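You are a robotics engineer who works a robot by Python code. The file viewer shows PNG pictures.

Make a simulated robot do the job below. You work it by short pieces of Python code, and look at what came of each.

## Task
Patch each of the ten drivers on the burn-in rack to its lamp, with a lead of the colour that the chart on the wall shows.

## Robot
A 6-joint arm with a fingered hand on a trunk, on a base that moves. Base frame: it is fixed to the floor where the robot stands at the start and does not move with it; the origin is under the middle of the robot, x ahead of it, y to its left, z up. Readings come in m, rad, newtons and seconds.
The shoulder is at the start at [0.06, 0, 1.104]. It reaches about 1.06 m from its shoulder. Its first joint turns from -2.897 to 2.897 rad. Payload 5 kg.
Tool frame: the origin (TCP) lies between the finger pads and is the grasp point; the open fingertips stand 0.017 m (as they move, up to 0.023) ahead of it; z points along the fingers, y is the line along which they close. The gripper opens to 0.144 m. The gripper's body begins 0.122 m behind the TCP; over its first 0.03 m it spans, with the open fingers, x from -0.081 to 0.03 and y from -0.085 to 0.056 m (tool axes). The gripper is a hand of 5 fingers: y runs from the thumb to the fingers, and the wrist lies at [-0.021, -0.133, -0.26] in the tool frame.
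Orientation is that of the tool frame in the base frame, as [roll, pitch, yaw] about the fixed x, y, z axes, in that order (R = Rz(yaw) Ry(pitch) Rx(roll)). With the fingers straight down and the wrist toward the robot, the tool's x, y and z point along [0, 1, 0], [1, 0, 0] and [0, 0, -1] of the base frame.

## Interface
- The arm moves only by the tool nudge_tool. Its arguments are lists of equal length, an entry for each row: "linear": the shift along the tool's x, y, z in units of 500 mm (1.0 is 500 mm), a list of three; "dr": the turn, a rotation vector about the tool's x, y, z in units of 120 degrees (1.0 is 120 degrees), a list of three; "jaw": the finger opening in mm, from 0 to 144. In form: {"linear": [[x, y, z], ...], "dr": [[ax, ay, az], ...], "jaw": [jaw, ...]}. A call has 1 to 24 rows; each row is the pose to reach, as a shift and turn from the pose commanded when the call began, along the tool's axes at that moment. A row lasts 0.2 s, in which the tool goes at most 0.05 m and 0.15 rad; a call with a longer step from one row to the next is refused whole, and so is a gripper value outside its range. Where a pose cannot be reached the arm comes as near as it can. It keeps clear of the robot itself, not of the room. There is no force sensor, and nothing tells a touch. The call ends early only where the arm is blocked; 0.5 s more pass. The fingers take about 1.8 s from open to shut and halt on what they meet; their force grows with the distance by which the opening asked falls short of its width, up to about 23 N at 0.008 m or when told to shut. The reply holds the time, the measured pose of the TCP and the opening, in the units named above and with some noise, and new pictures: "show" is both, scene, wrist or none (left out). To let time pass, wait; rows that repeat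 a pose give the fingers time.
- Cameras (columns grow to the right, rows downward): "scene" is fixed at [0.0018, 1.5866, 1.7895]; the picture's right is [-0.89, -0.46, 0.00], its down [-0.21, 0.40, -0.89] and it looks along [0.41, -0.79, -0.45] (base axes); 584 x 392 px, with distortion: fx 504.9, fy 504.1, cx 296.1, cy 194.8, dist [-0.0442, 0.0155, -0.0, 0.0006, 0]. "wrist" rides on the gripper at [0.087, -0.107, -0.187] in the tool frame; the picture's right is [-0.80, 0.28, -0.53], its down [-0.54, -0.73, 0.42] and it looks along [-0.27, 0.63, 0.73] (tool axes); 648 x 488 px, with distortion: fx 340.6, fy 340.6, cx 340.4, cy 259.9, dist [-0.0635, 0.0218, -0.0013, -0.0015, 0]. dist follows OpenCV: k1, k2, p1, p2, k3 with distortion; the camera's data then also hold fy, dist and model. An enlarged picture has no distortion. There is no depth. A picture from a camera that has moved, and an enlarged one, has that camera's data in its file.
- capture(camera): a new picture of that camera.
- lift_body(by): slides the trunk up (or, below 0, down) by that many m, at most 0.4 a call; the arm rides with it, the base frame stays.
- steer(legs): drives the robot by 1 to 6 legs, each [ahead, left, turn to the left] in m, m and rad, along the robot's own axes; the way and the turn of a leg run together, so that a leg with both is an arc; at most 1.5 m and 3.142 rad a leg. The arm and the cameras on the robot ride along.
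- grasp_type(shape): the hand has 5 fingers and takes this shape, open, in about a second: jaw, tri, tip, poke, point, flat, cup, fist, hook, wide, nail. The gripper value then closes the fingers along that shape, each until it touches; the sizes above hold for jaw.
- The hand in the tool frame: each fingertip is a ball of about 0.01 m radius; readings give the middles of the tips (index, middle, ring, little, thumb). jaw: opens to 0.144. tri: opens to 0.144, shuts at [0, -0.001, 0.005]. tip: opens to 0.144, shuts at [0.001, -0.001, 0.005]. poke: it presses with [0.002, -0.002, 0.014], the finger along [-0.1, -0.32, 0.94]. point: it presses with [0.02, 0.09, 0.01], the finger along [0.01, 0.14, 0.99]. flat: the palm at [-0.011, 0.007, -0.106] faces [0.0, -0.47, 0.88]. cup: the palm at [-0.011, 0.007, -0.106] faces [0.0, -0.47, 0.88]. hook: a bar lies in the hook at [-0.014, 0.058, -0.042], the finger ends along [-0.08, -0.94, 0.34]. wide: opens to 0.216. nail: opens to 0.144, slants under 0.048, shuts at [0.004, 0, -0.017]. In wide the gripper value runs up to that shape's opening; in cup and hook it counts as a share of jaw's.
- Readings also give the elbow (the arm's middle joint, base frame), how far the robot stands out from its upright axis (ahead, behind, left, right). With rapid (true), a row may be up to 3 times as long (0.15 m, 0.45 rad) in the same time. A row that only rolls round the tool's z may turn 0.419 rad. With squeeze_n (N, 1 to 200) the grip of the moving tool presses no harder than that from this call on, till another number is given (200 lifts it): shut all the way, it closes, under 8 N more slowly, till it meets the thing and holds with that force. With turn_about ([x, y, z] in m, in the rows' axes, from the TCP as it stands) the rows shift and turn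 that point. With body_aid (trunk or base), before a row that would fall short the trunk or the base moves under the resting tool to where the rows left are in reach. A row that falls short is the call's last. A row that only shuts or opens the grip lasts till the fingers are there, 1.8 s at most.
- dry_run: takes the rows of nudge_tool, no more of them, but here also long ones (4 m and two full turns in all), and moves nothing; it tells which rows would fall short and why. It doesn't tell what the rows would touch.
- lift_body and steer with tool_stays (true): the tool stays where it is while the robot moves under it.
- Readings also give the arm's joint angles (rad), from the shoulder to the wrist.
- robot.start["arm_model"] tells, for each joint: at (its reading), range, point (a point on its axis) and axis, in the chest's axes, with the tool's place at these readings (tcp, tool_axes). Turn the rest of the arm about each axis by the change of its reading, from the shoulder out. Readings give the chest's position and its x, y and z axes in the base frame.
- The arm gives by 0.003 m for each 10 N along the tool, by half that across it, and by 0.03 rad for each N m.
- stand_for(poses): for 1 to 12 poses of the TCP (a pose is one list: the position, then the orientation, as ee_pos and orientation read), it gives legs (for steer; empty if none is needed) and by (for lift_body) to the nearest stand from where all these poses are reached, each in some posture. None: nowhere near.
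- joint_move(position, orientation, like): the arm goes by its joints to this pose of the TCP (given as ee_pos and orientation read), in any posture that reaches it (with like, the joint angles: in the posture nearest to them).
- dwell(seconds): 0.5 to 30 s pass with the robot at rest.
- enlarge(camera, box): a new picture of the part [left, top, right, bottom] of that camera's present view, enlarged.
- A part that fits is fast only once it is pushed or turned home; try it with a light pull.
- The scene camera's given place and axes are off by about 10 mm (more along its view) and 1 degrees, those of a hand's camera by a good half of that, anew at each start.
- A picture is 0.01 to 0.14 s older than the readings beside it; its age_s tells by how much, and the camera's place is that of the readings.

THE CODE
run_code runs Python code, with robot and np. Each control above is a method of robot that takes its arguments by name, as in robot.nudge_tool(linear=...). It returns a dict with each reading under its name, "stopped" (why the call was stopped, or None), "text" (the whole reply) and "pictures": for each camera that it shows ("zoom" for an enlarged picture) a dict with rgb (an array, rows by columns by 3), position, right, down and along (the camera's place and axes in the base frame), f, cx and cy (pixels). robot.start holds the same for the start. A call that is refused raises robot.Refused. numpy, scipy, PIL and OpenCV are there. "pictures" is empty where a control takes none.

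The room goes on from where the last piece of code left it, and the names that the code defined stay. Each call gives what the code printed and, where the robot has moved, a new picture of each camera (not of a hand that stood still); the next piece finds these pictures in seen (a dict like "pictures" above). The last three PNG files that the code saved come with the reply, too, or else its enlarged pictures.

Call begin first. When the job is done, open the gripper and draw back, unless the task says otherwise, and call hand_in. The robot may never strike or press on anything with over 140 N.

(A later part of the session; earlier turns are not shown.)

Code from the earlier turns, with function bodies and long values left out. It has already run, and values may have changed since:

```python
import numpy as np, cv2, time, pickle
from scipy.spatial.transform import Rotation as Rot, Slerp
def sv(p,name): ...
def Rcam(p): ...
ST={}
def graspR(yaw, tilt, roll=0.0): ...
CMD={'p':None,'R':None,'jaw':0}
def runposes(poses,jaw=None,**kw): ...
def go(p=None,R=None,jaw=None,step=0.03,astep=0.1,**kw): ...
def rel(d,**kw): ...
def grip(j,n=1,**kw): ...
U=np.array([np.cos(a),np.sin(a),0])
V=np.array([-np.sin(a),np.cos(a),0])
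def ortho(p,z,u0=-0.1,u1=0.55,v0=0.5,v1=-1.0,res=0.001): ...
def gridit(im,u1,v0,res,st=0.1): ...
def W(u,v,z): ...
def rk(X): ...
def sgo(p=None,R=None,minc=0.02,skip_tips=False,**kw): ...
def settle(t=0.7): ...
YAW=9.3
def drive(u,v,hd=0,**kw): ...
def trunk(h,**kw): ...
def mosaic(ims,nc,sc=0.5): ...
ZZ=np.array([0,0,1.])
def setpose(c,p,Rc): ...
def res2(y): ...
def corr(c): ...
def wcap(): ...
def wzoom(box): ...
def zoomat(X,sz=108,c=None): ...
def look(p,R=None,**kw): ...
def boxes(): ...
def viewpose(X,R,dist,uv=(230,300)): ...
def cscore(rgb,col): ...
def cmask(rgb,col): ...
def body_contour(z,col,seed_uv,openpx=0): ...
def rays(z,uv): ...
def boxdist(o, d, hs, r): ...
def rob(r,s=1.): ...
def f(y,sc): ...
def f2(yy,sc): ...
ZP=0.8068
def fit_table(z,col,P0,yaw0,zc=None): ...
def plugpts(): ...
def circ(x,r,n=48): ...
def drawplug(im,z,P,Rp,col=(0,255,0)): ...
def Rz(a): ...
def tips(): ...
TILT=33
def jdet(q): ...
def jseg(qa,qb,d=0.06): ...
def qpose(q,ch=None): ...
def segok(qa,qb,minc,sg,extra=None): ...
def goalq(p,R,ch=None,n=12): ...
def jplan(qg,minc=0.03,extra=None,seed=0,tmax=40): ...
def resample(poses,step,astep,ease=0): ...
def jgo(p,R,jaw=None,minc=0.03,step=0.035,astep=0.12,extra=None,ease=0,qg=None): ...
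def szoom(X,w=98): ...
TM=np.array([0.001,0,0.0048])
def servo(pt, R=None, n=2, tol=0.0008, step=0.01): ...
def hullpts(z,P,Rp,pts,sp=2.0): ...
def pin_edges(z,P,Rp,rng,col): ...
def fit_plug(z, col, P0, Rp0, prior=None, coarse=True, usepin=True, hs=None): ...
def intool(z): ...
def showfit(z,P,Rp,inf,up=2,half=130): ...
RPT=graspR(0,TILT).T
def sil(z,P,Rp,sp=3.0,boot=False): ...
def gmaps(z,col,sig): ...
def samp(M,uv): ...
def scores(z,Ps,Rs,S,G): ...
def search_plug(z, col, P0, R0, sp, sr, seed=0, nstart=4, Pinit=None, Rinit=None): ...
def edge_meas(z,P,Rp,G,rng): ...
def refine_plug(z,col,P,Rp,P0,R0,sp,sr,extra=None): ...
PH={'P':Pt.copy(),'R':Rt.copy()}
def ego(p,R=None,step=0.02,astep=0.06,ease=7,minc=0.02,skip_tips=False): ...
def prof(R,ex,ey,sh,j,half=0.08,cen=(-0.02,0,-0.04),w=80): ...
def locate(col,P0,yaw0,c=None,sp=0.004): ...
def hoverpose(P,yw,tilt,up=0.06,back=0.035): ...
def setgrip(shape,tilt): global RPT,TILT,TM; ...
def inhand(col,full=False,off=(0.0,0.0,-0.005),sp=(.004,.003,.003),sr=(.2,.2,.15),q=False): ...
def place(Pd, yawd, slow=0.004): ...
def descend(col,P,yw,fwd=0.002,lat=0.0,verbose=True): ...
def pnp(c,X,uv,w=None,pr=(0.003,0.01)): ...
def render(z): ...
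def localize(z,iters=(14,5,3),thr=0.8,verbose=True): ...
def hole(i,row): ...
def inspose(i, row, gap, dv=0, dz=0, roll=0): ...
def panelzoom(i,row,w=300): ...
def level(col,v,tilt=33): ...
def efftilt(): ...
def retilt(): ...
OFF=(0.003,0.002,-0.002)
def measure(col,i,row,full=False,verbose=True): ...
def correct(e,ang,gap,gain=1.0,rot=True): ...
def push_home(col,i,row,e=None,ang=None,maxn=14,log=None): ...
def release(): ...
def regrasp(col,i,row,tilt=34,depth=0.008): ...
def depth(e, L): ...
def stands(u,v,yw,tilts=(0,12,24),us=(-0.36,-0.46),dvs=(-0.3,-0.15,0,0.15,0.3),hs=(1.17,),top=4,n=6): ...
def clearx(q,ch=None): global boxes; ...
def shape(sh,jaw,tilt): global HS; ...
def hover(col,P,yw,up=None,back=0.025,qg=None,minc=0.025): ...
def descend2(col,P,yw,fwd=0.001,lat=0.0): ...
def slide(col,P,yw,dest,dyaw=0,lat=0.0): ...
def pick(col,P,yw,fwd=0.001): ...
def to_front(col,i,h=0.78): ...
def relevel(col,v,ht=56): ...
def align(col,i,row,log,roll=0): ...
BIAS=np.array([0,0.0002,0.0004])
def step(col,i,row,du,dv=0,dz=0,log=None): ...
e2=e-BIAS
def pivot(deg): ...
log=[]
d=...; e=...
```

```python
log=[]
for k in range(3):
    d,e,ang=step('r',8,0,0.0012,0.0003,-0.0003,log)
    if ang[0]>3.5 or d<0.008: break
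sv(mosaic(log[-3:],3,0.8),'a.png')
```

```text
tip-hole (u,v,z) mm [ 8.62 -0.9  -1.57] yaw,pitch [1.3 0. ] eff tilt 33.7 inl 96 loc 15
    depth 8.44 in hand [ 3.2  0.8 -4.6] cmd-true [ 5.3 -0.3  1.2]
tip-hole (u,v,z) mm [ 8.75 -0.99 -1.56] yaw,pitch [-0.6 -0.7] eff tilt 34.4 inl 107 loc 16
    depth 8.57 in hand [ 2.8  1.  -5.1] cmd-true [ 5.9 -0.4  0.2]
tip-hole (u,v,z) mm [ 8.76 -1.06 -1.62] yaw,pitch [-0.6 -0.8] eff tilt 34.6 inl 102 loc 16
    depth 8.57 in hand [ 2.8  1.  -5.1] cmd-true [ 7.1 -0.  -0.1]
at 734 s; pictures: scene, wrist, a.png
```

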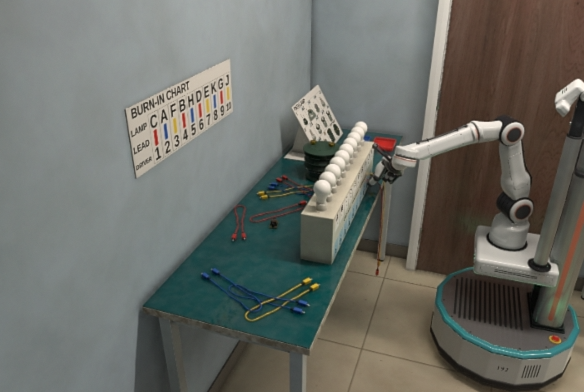

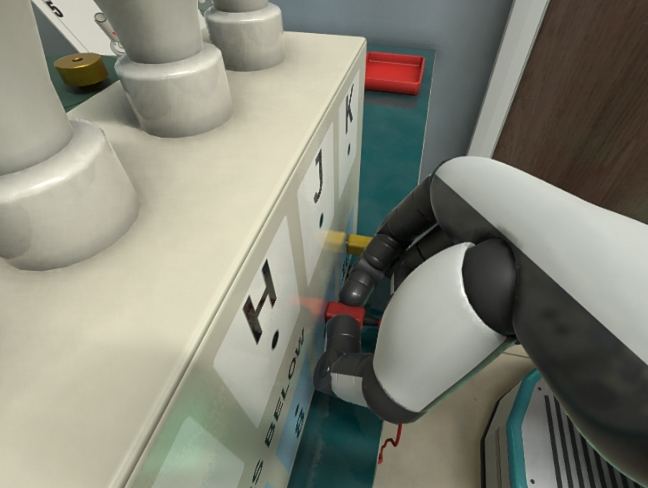

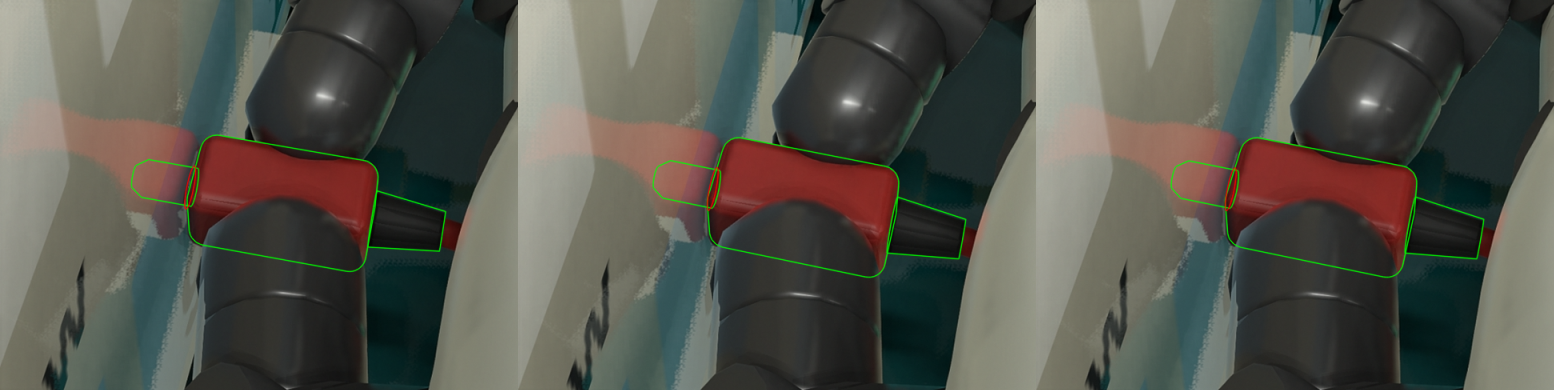

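```python
def finish(col,i,row,back=None,jaw=25):
    d=rk(CMD['p'])-rk(PH['L']['ap']);rel(-U*(back if back is not None else np.clip(d[0]-0.003,0.001,0.005)),step=0.002);grip(jaw,1);grip(jaw,1)
    e,ang,zi,L=measure(col,i,row,True,verbose=False);dd=depth(e,L);print('released depth %.2f'%(dd*1e3));PH['L']=L;return dd,zi
def retreat():
    rel(ZZ*0.02-U*0.008,step=0.006);rel(ZZ*0.03-U*0.05,step=0.015)
dd,zi=finish('r',8,0);retreat();sv(zi,'a.png');DONE={(8,0):dd}
```

```text
tip-hole (u,v,z) mm [ 8.7  -0.52 -1.12] yaw,pitch [-0.5 -0.9] eff tilt 34.7 inl 178 loc 15
released depth 8.58
at 740 s; pictures: scene, wrist, a.png
```

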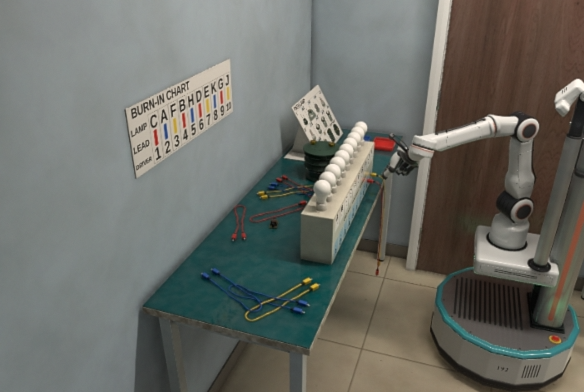

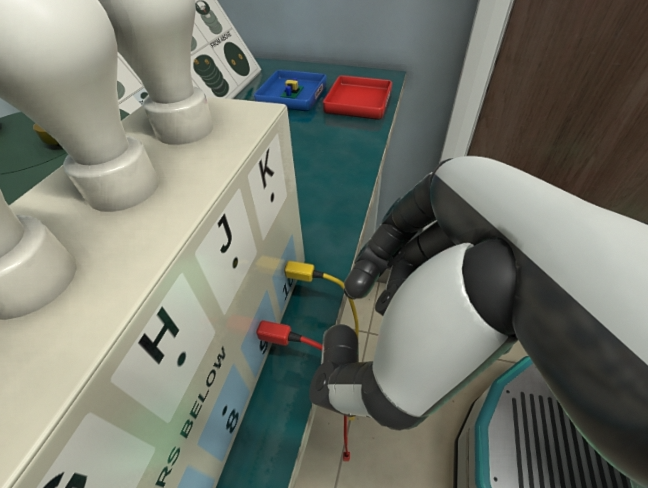

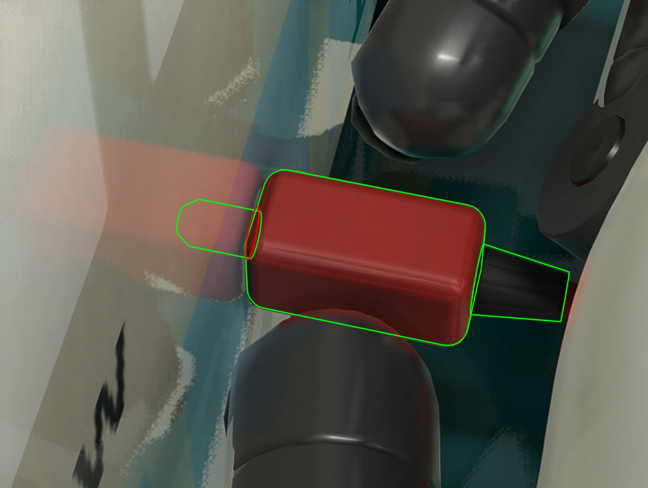

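```python
def regrasp(col,i,row,sh='tip',tilt=35,depth0=0.0082,fwd=0.004):
    R=graspR(YAW,tilt)
    if ST['shape']!=sh: sgo(hole(i,row)-U*0.09+ZZ*0.07,R)
    shape(sh,24,tilt);Pc=hole(i,row)-U*(0.0219-depth0);G=Pc-U*fwd-V*0.0015-R@TM
    sgo(G+ZZ*0.035-U*0.015,R,minc=0.003);go(G+ZZ*0.008-U*0.003,step=0.008);settle();L=localize(wcap());rel(G-L['ap'],step=0.004);settle()
    a=inhand(col,True,off=(fwd,0.0015,0));grip(0,1,squeeze_n=5);grip(0,2);grip(0,3,squeeze_n=200);settle();b=inhand(col,True,off=(fwd,0.002,0));return [a,b]
OFF=(0.003,0.002,-0.001)
log=regrasp('y',9,0)
d,e,ang=step('y',9,0,0,0,0,log)
for k in range(3):
    d,e,ang=step('y',9,0,0.0013,np.clip(np.radians(ang[0])*0.012,-.0006,.0006),np.clip(np.radians(ang[1])*0.012,-.0006,.0006),log)
    if d>0.0085: break
sv(mosaic(log,3,0.7),'a.png')
```

```text
loc n 11 med 0.73 shift [ 0.1 -0.5  0.4] [-2.7 -0.4 -1.6]
inhand 100 [ 5.6  1.7 -1.5] [ 0.2 -1.5  1.7] tip [27.5  2.3 -0.9] 169 190 0.23 gap 0.0244 [  0.  -21.5  -0.4] [-1.5 23.5  0.4]
inhand 73 [ 5.6  1.  -1.6] [-0.2 -2.9  3.6] tip [27.4  2.4 -0.5] 118 136 0.31 gap 0.0075 [  1.  -12.7  -0.4] [-1.3 15.2  0.5]
tip-hole (u,v,z) mm [ 7.99  0.49 -0.03] yaw,pitch [3.8 3. ] eff tilt 31.8 inl 120 loc 11
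    depth 8.03 in hand [ 5.6  0.9 -1.7] cmd-true [ 3.  -0.7  0.3]
tip-hole (u,v,z) mm [ 7.89  0.37 -0.23] yaw,pitch [3.4 2.1] eff tilt 32.5 inl 117 loc 10
    depth 7.88 in hand [ 5.5  0.9 -1.4] cmd-true [ 4.3 -0.1  1. ]
tip-hole (u,v,z) mm [8.15 0.66 0.21] yaw,pitch [4.  3.5] eff tilt 31.2 inl 112 loc 10
    depth 8.25 in hand [ 5.4  0.7 -1.5] cmd-true [5.2 0.2 1.4]
tip-hole (u,v,z) mm [ 8.3   0.11 -0.63] yaw,pitch [3.4 0.2] eff tilt 34.4 inl 121 loc 10
    depth 8.20 in hand [ 5.   0.7 -1.7] cmd-true [6.1 1.1 1.4]
at 759 s; pictures: scene, wrist, a.png
```

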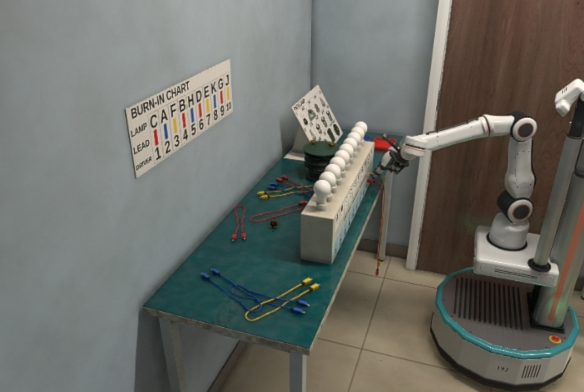

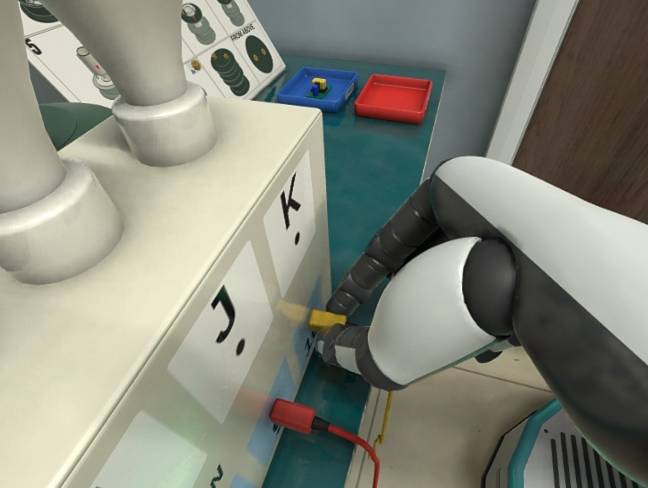

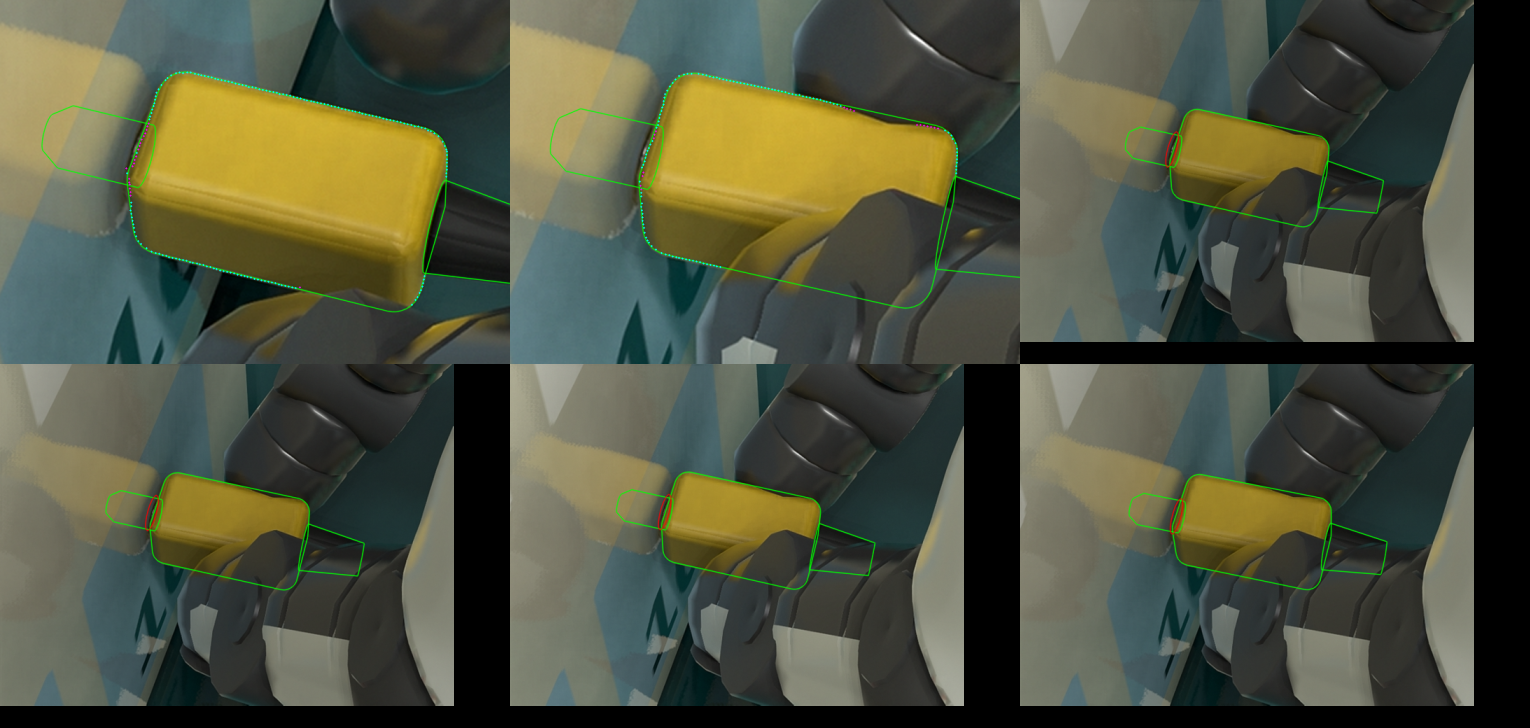

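```python
log=[]
for k in range(4):
    d,e,ang=step('y',9,0,0.0003,np.clip(np.radians(ang[0])*0.03,-.0015,.0015),np.clip(np.radians(ang[1])*0.015,-.0006,.0006),log)
    if d>0.00848: break
sv(mosaic(log,3,0.7),'a.png')
```

```text
tip-hole (u,v,z) mm [ 8.46 -0.15 -0.38] yaw,pitch [ 0.8 -0.2] eff tilt 34.7 inl 127 loc 12
    depth 8.38 in hand [ 5.2  0.5 -1.1] cmd-true [6.4 1.6 1.6]
tip-hole (u,v,z) mm [ 8.68 -0.17 -0.32] yaw,pitch [-0.   0.1] eff tilt 34.4 inl 125 loc 9
    depth 8.62 in hand [ 5.2  0.3 -1.1] cmd-true [6.5 1.6 1.7]
at 763 s; pictures: scene, wrist, a.png
```

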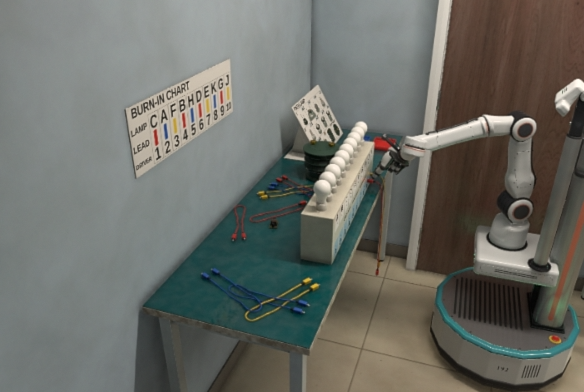

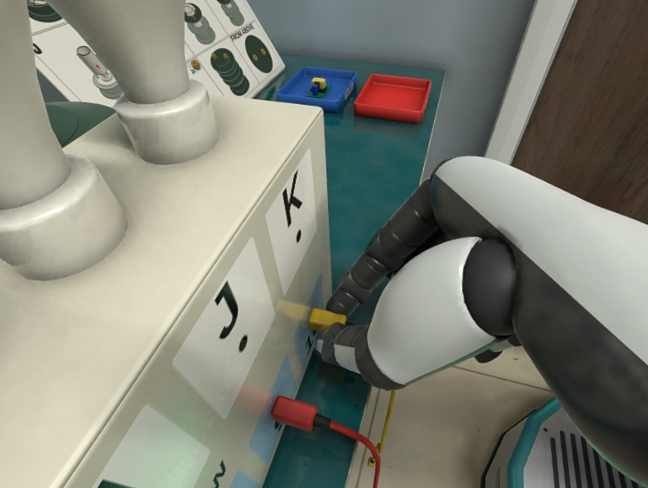

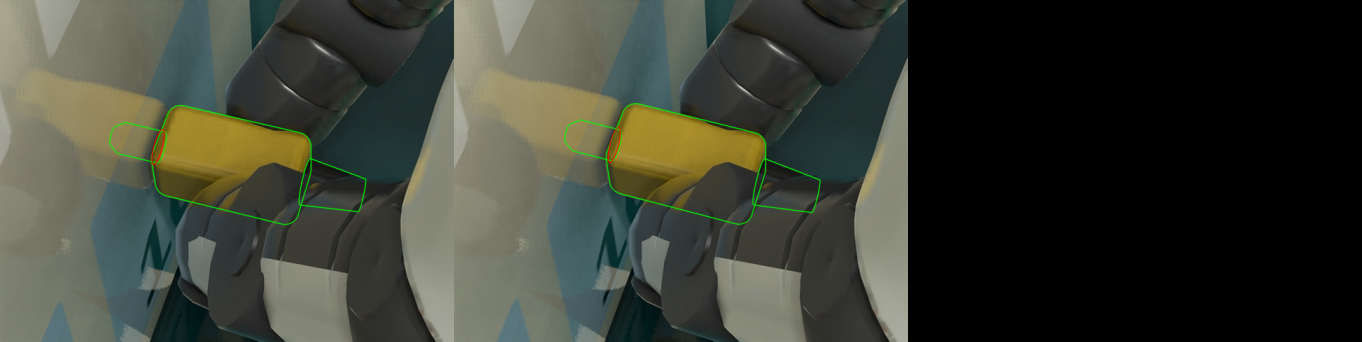

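```python
dd,zi=finish('y',9,0);retreat();DONE[(9,0)]=dd
def seat(col,i,row,log,d,e,ang):
    last=d;n=0
    for k in range(22):
        fx=(RPT.T@(PH['P']-TM));load=(rk(CMD['p'])-rk(PH['L']['ap']))[0]-PH['load0']
        if d>0.00845: return True
        if fx[0]<-0.002 or load>0.0075: print('giving up: grip',fx,'load',load);return False
        if d>0.0075: du=0.0003 if (np.abs(ang).max()>1.8 and load>0.0025) else 0.001
        else: du=0.002 if load<0.003 else 0.0013
        d,e,ang=step(col,i,row,du,np.clip(np.radians(ang[0])*0.025,-.0013,.0013),np.clip(np.radians(ang[1])*0.015,-.0007,.0007),log)
    return False
def enter(col,i,row,log,roll=0):
    e,ang=align(col,i,row,log,roll);e2=e-BIAS;L=localize(wcap(),verbose=False);PH['load0']=(rk(CMD['p'])-rk(L['ap']))[0]
    rel(-0.7*(V*e2[1]+ZZ*e2[2])+U*(-e[0]-0.001),step=0.002);t=efftilt()
    if t<29:
        rel(U*0.006,step=0.002);setgrip(ST['shape'],t);pivot(min(35-t,14));return step(col,i,row,0,0,0,log)
    return step(col,i,row,0.005,0,0,log)
def to_bench(u,v,h=1.16):
    sgo(W(-0.13,rk(CMD['p'])[1],1.0),graspR(YAW+10,20));trunk(h);print(drive(u,v))
to_bench(-0.46,0.22)
shape('tip',22,20)
P=W(0.35,0.218,ZP);yw=YAW-26
P,yw,im=hover('b',P,yw);c=wcap();sv(gridit(ortho(c,ZP,v0=0.5,v1=-0.2),0.55,0.5,0.001),'b.png');sv(im,'a.png')
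```

```text
tip-hole (u,v,z) mm [ 8.13  0.6  -0.12] yaw,pitch [-0.9 -1.8] eff tilt 36.6 inl 205 loc 9
released depth 8.16
(array([-0.4654,  0.2119]), np.float64(0.16723868745010506))
locate 142 [0.3471 0.2204 0.8082] [  0.4  -0.5 -15.2] yaw rel -23.5 264 266
at 787 s; pictures: scene, wrist, b.png, a.png
```

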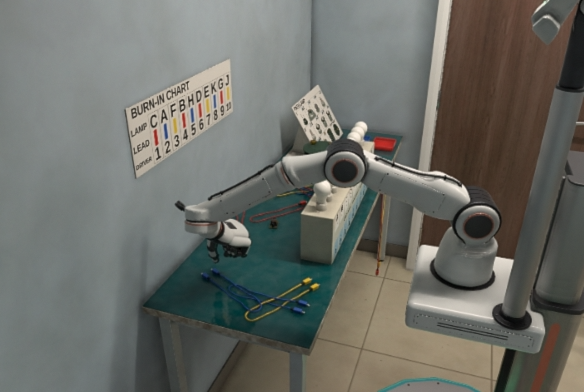

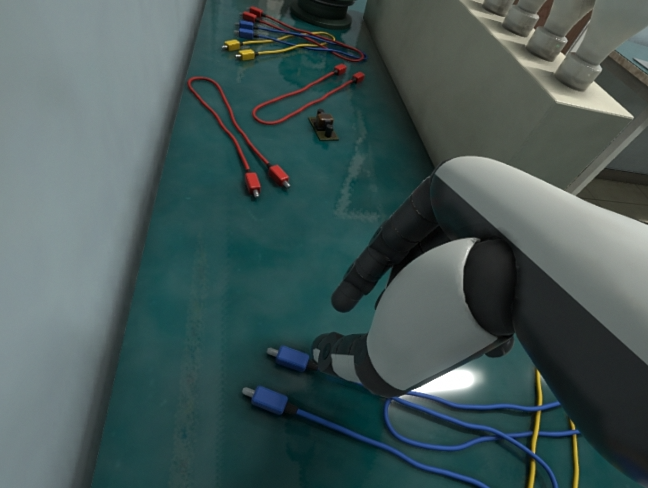

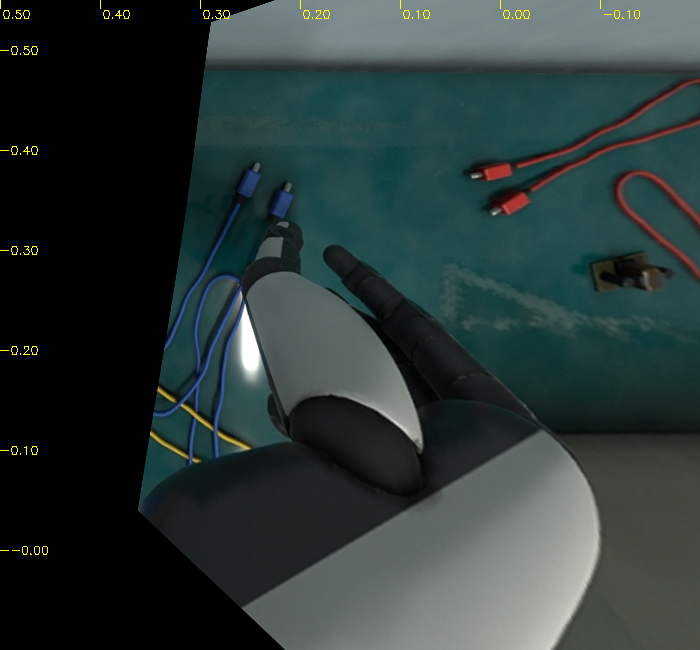

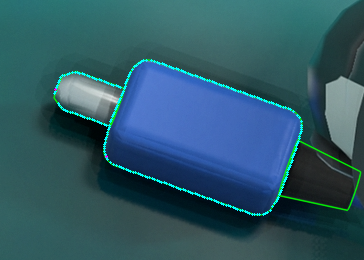

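```python
OFF=(0.003,0.002,-0.002)
dest=W(0.325,0.16,ZP)
ims=slide('b',P,yw,dest,-12,lat=0.0015)
shape('nail',24,27)
P,yw,im=hover('b',dest,yw-12,up=0.055);ims.append(im)
ims+=pick('b',P,yw,0.002)
sv(mosaic(ims,3,0.7),'a.png')
ego(W(0.27,0.2,1.0),graspR(YAW-25,30),minc=0.003)
ego(W(0.27,0.22,1.2),graspR(YAW-15,45))
```

```text
inhand 100 [ -2.3   2.1 -17.6] [ 0.6  0.3 -0.1] tip [ 19.6   2.1 -17.7] 163 164 0.18 gap 0.0205 [  0.3 -21.4  -0.6] [-1.2 22.1  1.2]
inhand 138 [ 1.4  2.6 -4.3] [ 0.8 -0.4  0.3] tip [23.3  2.7 -4.2] 200 217 0.2 gap 0.0227 [  0.3 -21.4  -0.6] [-2.  22.3  0.5]
locate 132 [0.3241 0.1613 0.8075] [  1.1  -0.8 -29.7] yaw rel -38.0 235 239
inhand 134 [  2.9   1.4 -15.8] [ 1.9 -0.5 -0.3] tip [ 24.8   1.3 -15.6] 223 233 0.19 gap 0.0244 [  1.  -22.3  -1.3] [-0.9 22.9  0.4]
inhand 156 [ 0.4 -0.8 -3.8] [ 1.9 -0.4 -0.3] tip [22.3 -0.9 -3.6] 283 301 0.22 gap 0.0237 [ -0.3 -22.7  -1.3] [-0.9 22.9  0.4]
inhand 120 [ 0.4  2.2 -2.8] [ 2.2 -0.6  3.2] tip [22.2  3.4 -2.5] 211 221 0.2 gap 0.0077 [  2.6 -13.1  -0.2] [-0.8 16.2  0.4]
at 826 s; pictures: scene, wrist, a.png
```

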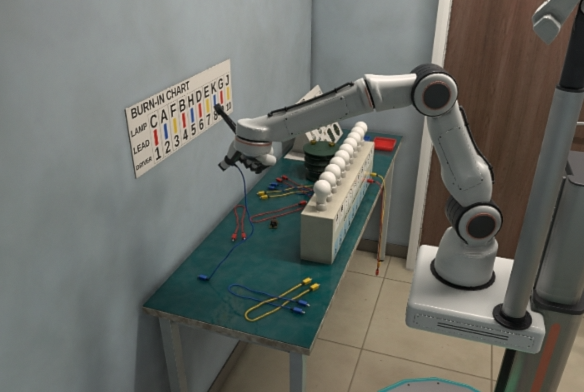

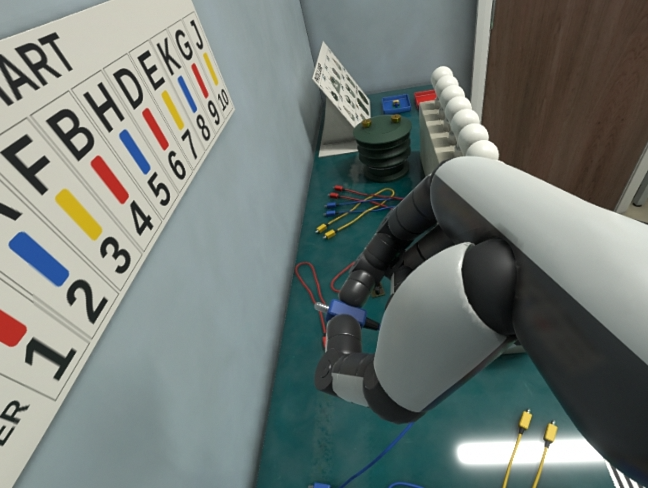

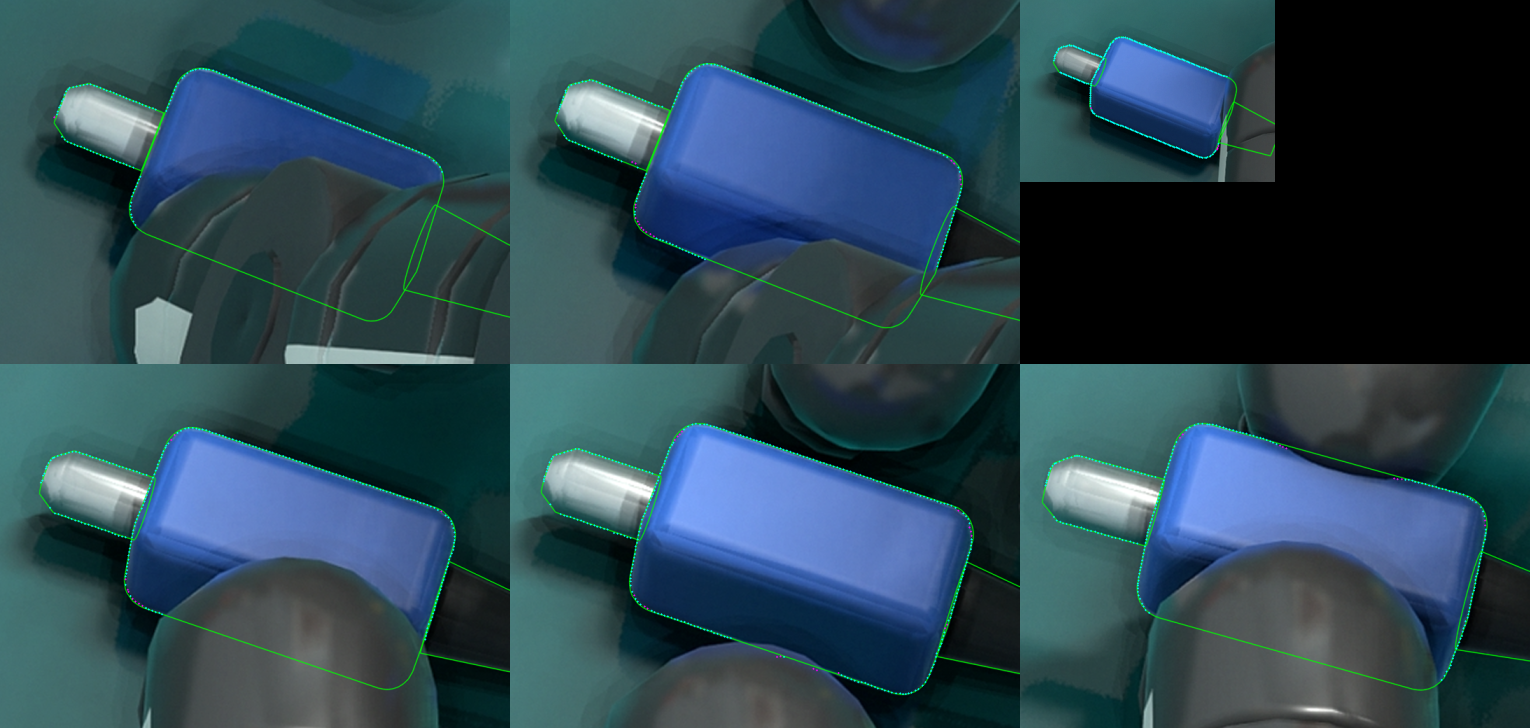

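```python
ego(W(0.22,0.25,1.43),graspR(YAW-5,60));settle(1);inhand('b')
print(drive(-0.68,0.15));print(rk(CMD['p']))
to_front('b',7)
```

```text
inhand 97 [ 1.1  1.6 -3.8] [ 2.3 -6.9  2.8] tip [22.8  2.6 -1.2] 174 194 0.27 gap 0.007 [  1.5 -11.9   0.3] [ 0.2 16.3  0.5]
(array([-0.6798,  0.1532]), np.float64(0.05264712842394026))
[0.0033 0.1854 1.4298]
inhand 110 [ 1.4  2.3 -3. ] [ -2.4 -12.2   4.9] tip [22.7  4.2  1.5] 153 175 0.21 gap 0.0068 [  1.5 -11.9   0.3] [-0.2 16.1  0.4]
[-0.1084 -0.4654  0.9231] [-0.651 -0.14   0.     1.876 -1.447  1.716  2.091]
at 852 s; pictures: scene, wrist, 919_zoom.png, 927_zoom.png
```

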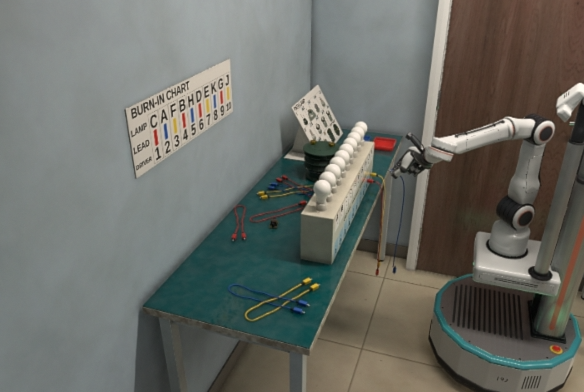

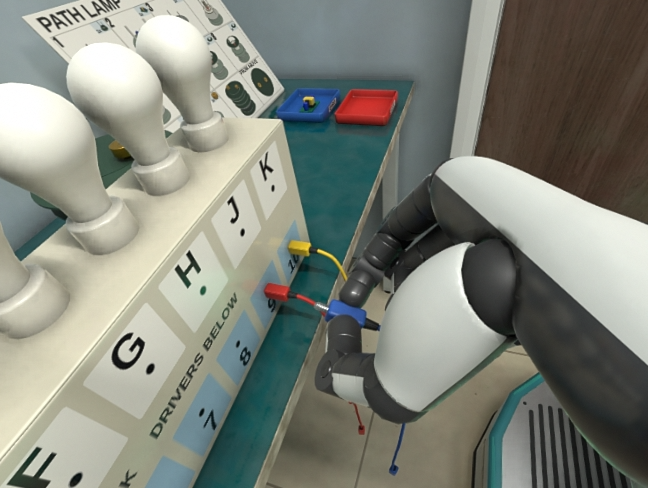

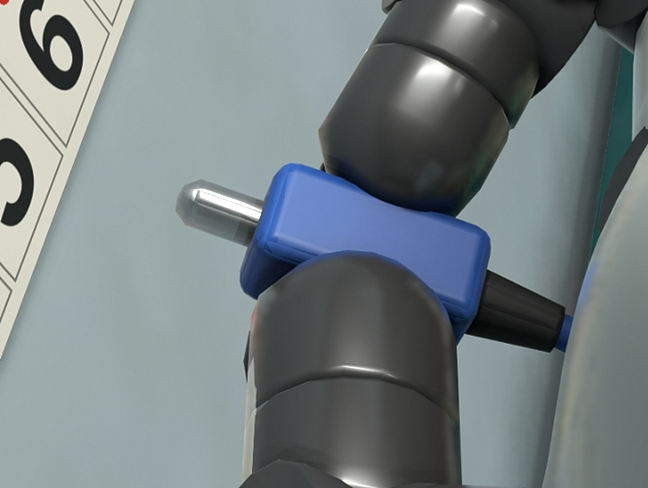

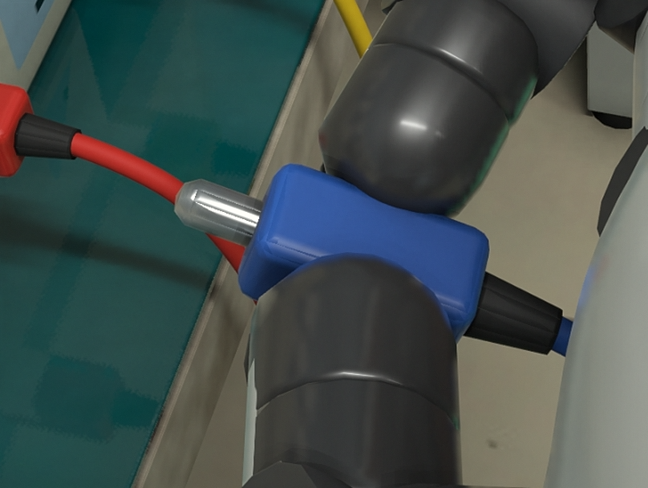

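```python
def relevel(col,v,ht=57):
    retilt();R=graspR(YAW,ht);G=W(-0.028,v,0.8098)-R@TM
    ego(G+ZZ*0.04-U*0.03,R,minc=-0.012,skip_tips=True,ease=3);ego(G+ZZ*0.026,R,minc=-0.012,skip_tips=True,ease=1);settle(0.5);L=localize(wcap(),verbose=False)
    rel(G+ZZ*0.014-L['ap'],step=0.004);rel([0,0,-0.014],step=0.002)
    rel(ZZ*0.025-U*0.008,step=0.005);settle();setgrip('nail',ht-24.);a=inhand(col,True);retilt();print('eff',TILT);return a
trunk(0.75)
log=[relevel('b',-0.462+0.045)]
d,e,ang=enter('b',7,0,log)
sv(mosaic(log,3,0.7),'a.png')
```

```text
inhand 93 [ 0.7  1.8 -3.4] [ 1.6 -0.6  3.7] tip [22.6  3.2 -3.1] 171 192 0.34 gap 0.0069 [  1.9 -13.2   0.3] [-0.1 15.1  1.2]
eff 32.37032648183499
tip-hole (u,v,z) mm [-13.22   0.28   0.06] yaw,pitch [0.1 1. ] eff tilt 31.6 inl 203 loc 31
tip-hole (u,v,z) mm [-3.82  0.57 -0.37] yaw,pitch [-1.  -1.4] eff tilt 32.0 inl 180 loc 27
tip-hole (u,v,z) mm [1.91 0.85 1.31] yaw,pitch [ 2.7 -0.2] eff tilt 31.0 inl 183 loc 22
    depth 1.97 in hand [-0.   1.8 -3.2] cmd-true [0.3 0.1 0.1]
at 877 s; pictures: scene, wrist, a.png
```

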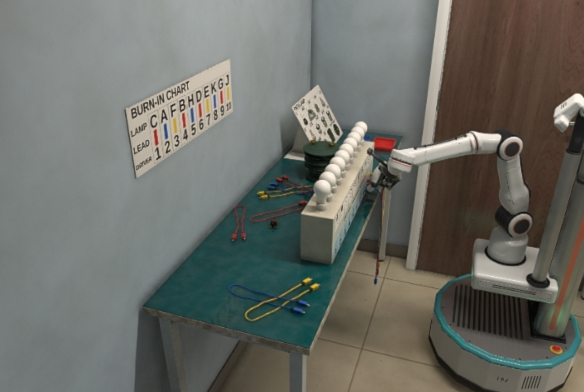

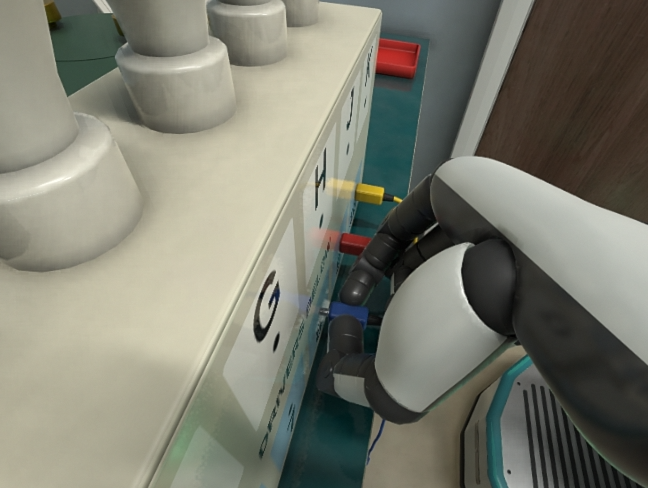

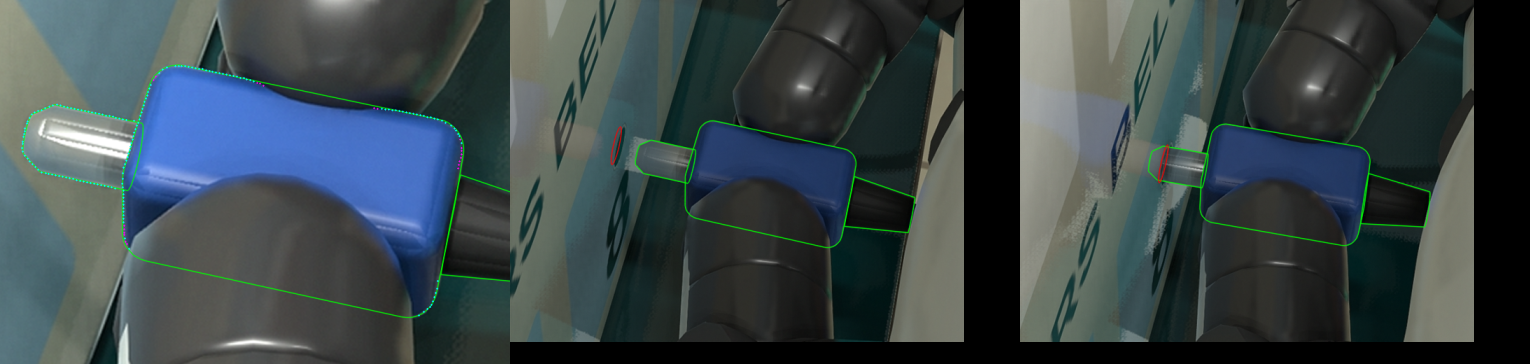

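```python
log=[];ok=seat('b',7,0,log,d,e,ang);print(ok)
sv(mosaic(log[-3:],3,0.7),'a.png')
```

```text
tip-hole (u,v,z) mm [2.99 0.73 0.99] yaw,pitch [ 2.  -0.2] eff tilt 30.9 inl 193 loc 20
    depth 3.03 in hand [-0.1  1.5 -3.5] cmd-true [1.2 0.8 0.1]
tip-hole (u,v,z) mm [3.89 0.61 0.87] yaw,pitch [0.4 0.5] eff tilt 30.2 inl 185 loc 19
    depth 3.93 in hand [-0.   1.3 -3.6] cmd-true [2.3 1.1 0.3]
tip-hole (u,v,z) mm [4.19 0.07 0.  ] yaw,pitch [-2.6 -1.4] eff tilt 32.1 inl 153 loc 18
    depth 4.19 in hand [-0.   0.9 -4. ] cmd-true [3.3 0.2 0.1]
tip-hole (u,v,z) mm [4.76 0.79 0.94] yaw,pitch [-0.8  0.5] eff tilt 30.4 inl 183 loc 18
    depth 4.80 in hand [-0.3  1.3 -3.4] cmd-true [ 3.7 -0.5  0.2]
tip-hole (u,v,z) mm [7.77 0.1  0.22] yaw,pitch [-1.2 -0.8] eff tilt 31.6 inl 122 loc 14
    depth 7.78 in hand [-0.1  1.2 -3.7] cmd-true [ 2.3 -0.4  0.2]
tip-hole (u,v,z) mm [8.39 0.41 0.82] yaw,pitch [-0.4  0.2] eff tilt 30.6 inl 151 loc 13
    depth 8.42 in hand [-0.1  1.5 -3.3] cmd-true [ 2.6 -0.7  0.1]
tip-hole (u,v,z) mm [8.62 0.3  0.14] yaw,pitch [0.3 0.1] eff tilt 30.7 inl 134 loc 15
    depth 8.63 in hand [-0.2  1.2 -3.9] cmd-true [ 3.2 -0.8  0.2]
True
at 886 s; pictures: scene, wrist, a.png
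```

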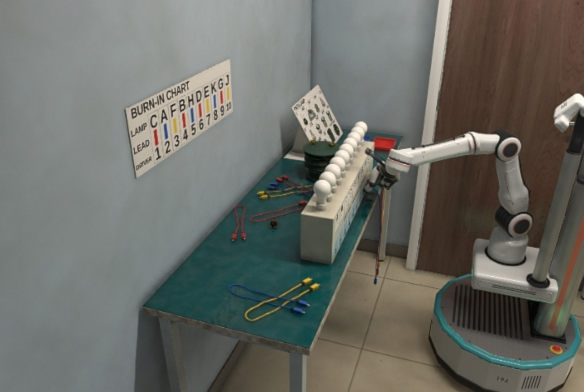

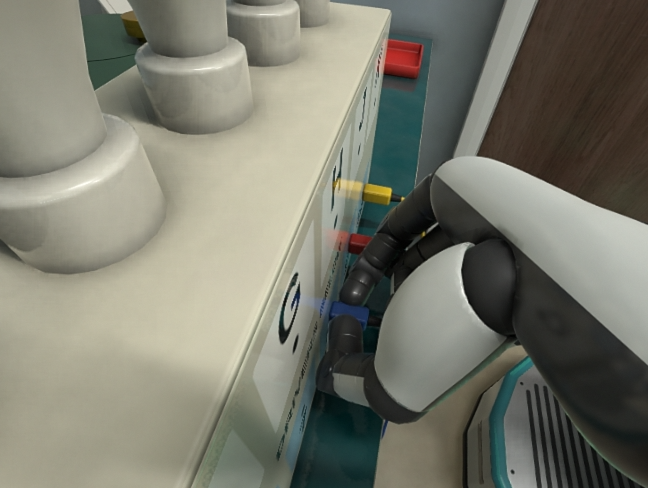

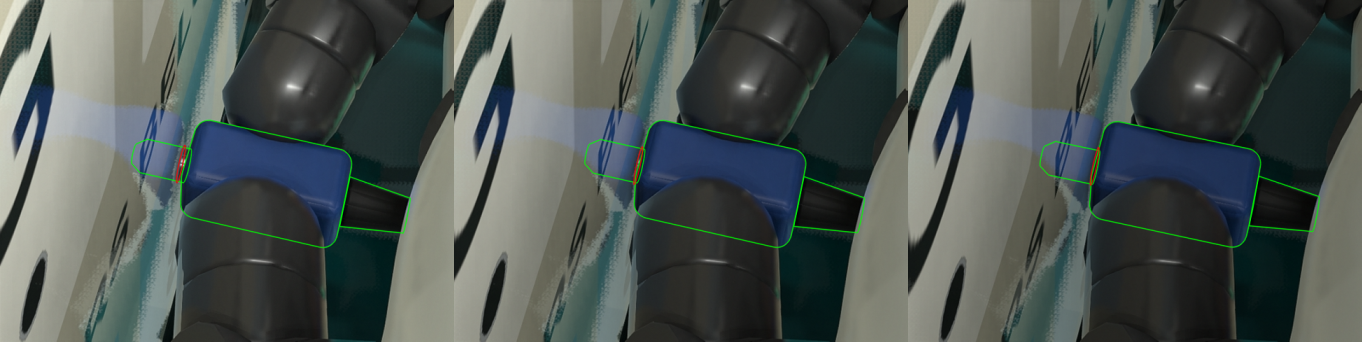

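```python
def finish(col,i,row,jaw=25):
    load=(rk(CMD['p'])-rk(PH['L']['ap']))[0]-PH['load0'];rel(-U*np.clip(load-0.002,0.0005,0.004),step=0.002);grip(jaw,1);grip(jaw,1)
    e,ang,zi,L=measure(col,i,row,True,verbose=False);dd=depth(e,L);print('released depth %.2f'%(dd*1e3));PH['L']=L;DONE[(i,row)]=dd;return dd,zi
COL={0:'r',1:'b',2:'y',3:'r',4:'b',5:'r',6:'y',7:'b',8:'r',9:'y'}
LAMP=dict(zip(range(10),['ABCDEFGHJK'.index(x) for x in 'CAFBHDEKGJ']))
def inspect(i,row,col,L=None):
    L=L or localize(wcap(),verbose=False);P0=hole(i,row)-U*(0.0219-0.0083);z=setpose(zoomat(P0,108,L),L['position'],Rcam(L))
    sp=[.002,.0004,.0004];sr=[.15,.03,.03];R0=Rz(YAW)
    P,Rp,sc=search_plug(z,col,P0,R0,sp,sr,nstart=2);P,Rp,inf=refine_plug(z,col,P,Rp,P0,R0,sp,sr)
    e=rk(P+Rp[:,0]*0.0219)-rk(hole(i,row));print('socket',i,row,col,'tip',(e*1e3).round(2),np.degrees(Rot.from_matrix(R0.T@Rp).as_rotvec()).round(1),inf['inl'],'loc',L['loc']['n'])
    return e[0],showfit(z,P,Rp,inf,2,90)
dd,zi=finish('b',7,0);retreat()
sgo(W(-0.06,-0.56,0.93),graspR(YAW,30));settle();L=localize(wcap())
ims=[inspect(i,0,COL[i],L)[1] for i in(7,8,9)]
sv(mosaic(ims,3,1),'a.png')
```

```text
tip-hole (u,v,z) mm [8.66 0.5  0.37] yaw,pitch [ 0.  -0.1] eff tilt 30.7 inl 244 loc 10
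released depth 8.68
loc n 15 med 0.18 shift [-0.6 -0.1 -0.8] [-1.1 -1.9 -0.5]
socket 7 0 b tip [ 8.62  0.32 -0.07] [1.8 0.1 0.1] 201 loc 15
socket 8 0 r tip [ 8.61  0.21 -0.34] [ 1.7  0.3 -0.1] 175 loc 15
socket 9 0 y tip [ 8.54  0.05 -0.39] [ 2.3  0.6 -0.5] 154 loc 15
at 895 s; pictures: scene, wrist, a.png
```

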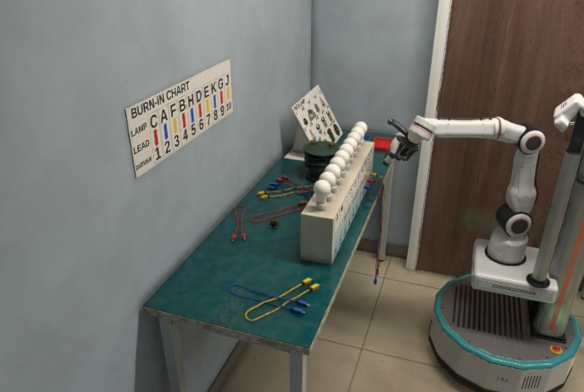

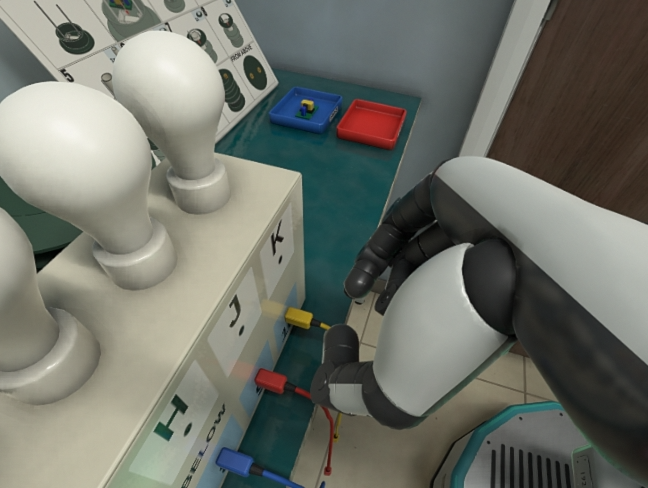

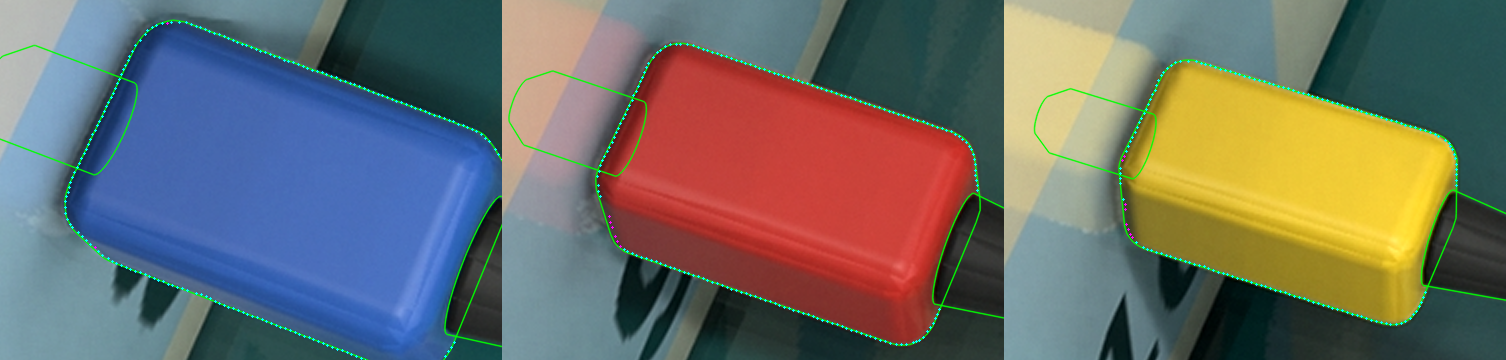

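```python
to_bench(-0.38,-0.10)
shape('tip',22,22)
P=W(0.048,0.17,ZP);yw=YAW-120
R=graspR(yw,22);p=P+ZZ*0.065-Rz(yw)[:,0]*0.025;print(goalq(p,R),ST['q'])
P,yw,im=hover('y',P,yw);c=wcap();sv(gridit(ortho(c,ZP,v0=0.5,v1=-0.2),0.55,0.5,0.001),'b.png');sv(im,'a.png');print(ST['q'])
```

```text
(array([-0.3852, -0.1169]), np.float64(-0.4057191076807163))
[array([-0.5552,  0.952 ,  0.    ,  1.2931, -0.1962,  1.8648, -2.6787])] [-0.342 -0.155  0.     1.477 -1.318  1.934  1.131]
locate 131 [0.0498 0.1721 0.8069] [   1.     0.  -114.5] yaw rel -122.8 224 233
[-0.571  0.935  0.     1.312 -0.18   1.852 -2.658]
at 919 s; pictures: scene, wrist, b.png, a.png
```

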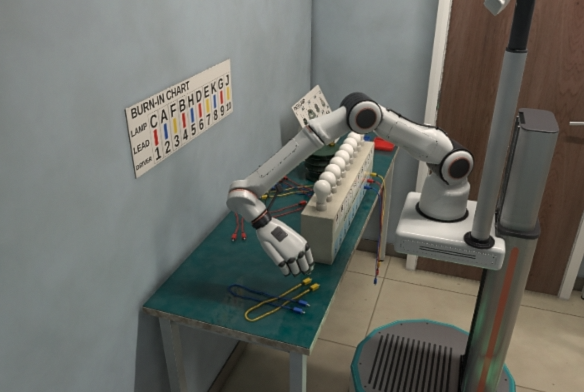

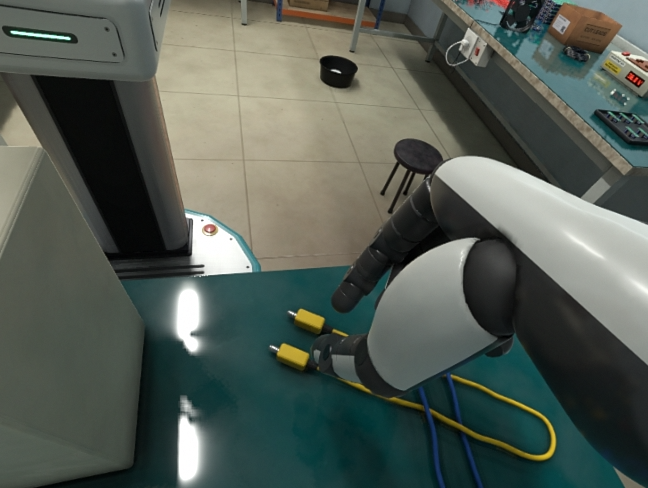

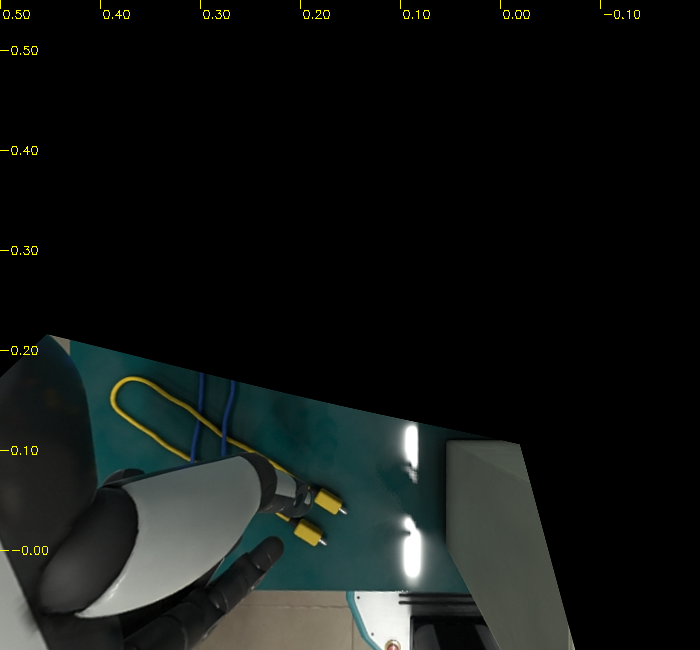

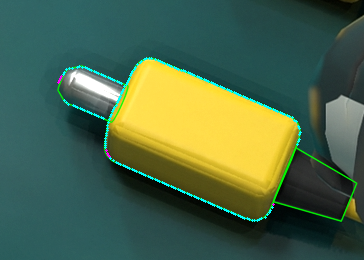

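```python
zc=wzoom([395,360,503,441])
dest=W(0.105,0.15,ZP)
ims=slide('y',P,yw,dest,4,lat=-0.002)
shape('nail',24,24)
P,yw,im=hover('y',W(0.018,0.192,ZP),YAW-122,up=0.055);ims.append(im)
ims+=pick('y',P,yw,0.003)
sv(mosaic(ims+[zc],3,0.7),'a.png')
```

```text
inhand 122 [  0.3  -5.1 -16.4] [ 0.2 -0.2  0.4] tip [ 22.2  -5.  -16.4] 211 222 0.19 gap 0.0214 [ -0.6 -20.3   0.2] [-0.7 22.1  0.1]
inhand 137 [ 0.1 -0.3 -5.2] [-0.3 -0.3  0.7] tip [22.   0.  -5.1] 224 236 0.18 gap 0.0216 [ -0.6 -20.3   0.2] [-1.7 22.5  1.1]
locate 139 [0.0186 0.1931 0.8071] [   1.3   -0.3 -113.5] yaw rel -121.8 243 255
inhand 145 [  4.2  -1.3 -14.5] [ 1.4 -0.1  0.3] tip [ 26.1  -1.2 -14.4] 235 252 0.17 gap 0.0238 [  0.1 -22.2  -0.6] [-1.4 23.1  0.9]
inhand 158 [ 2.   0.7 -3.4] [ 1.2 -0.1  0.4] tip [23.9  0.8 -3.4] 262 282 0.19 gap 0.0245 [  0.1 -22.2  -0.6] [-1.4 23.1  0.9]
inhand 121 [ 1.9  2.1 -3. ] [ 1.7 -1.   3.4] tip [23.7  3.4 -2.6] 195 215 0.25 gap 0.0075 [  2.  -14.1  -0.3] [-0.4 16.3  0.4]
at 950 s; pictures: scene, wrist, a.png
```

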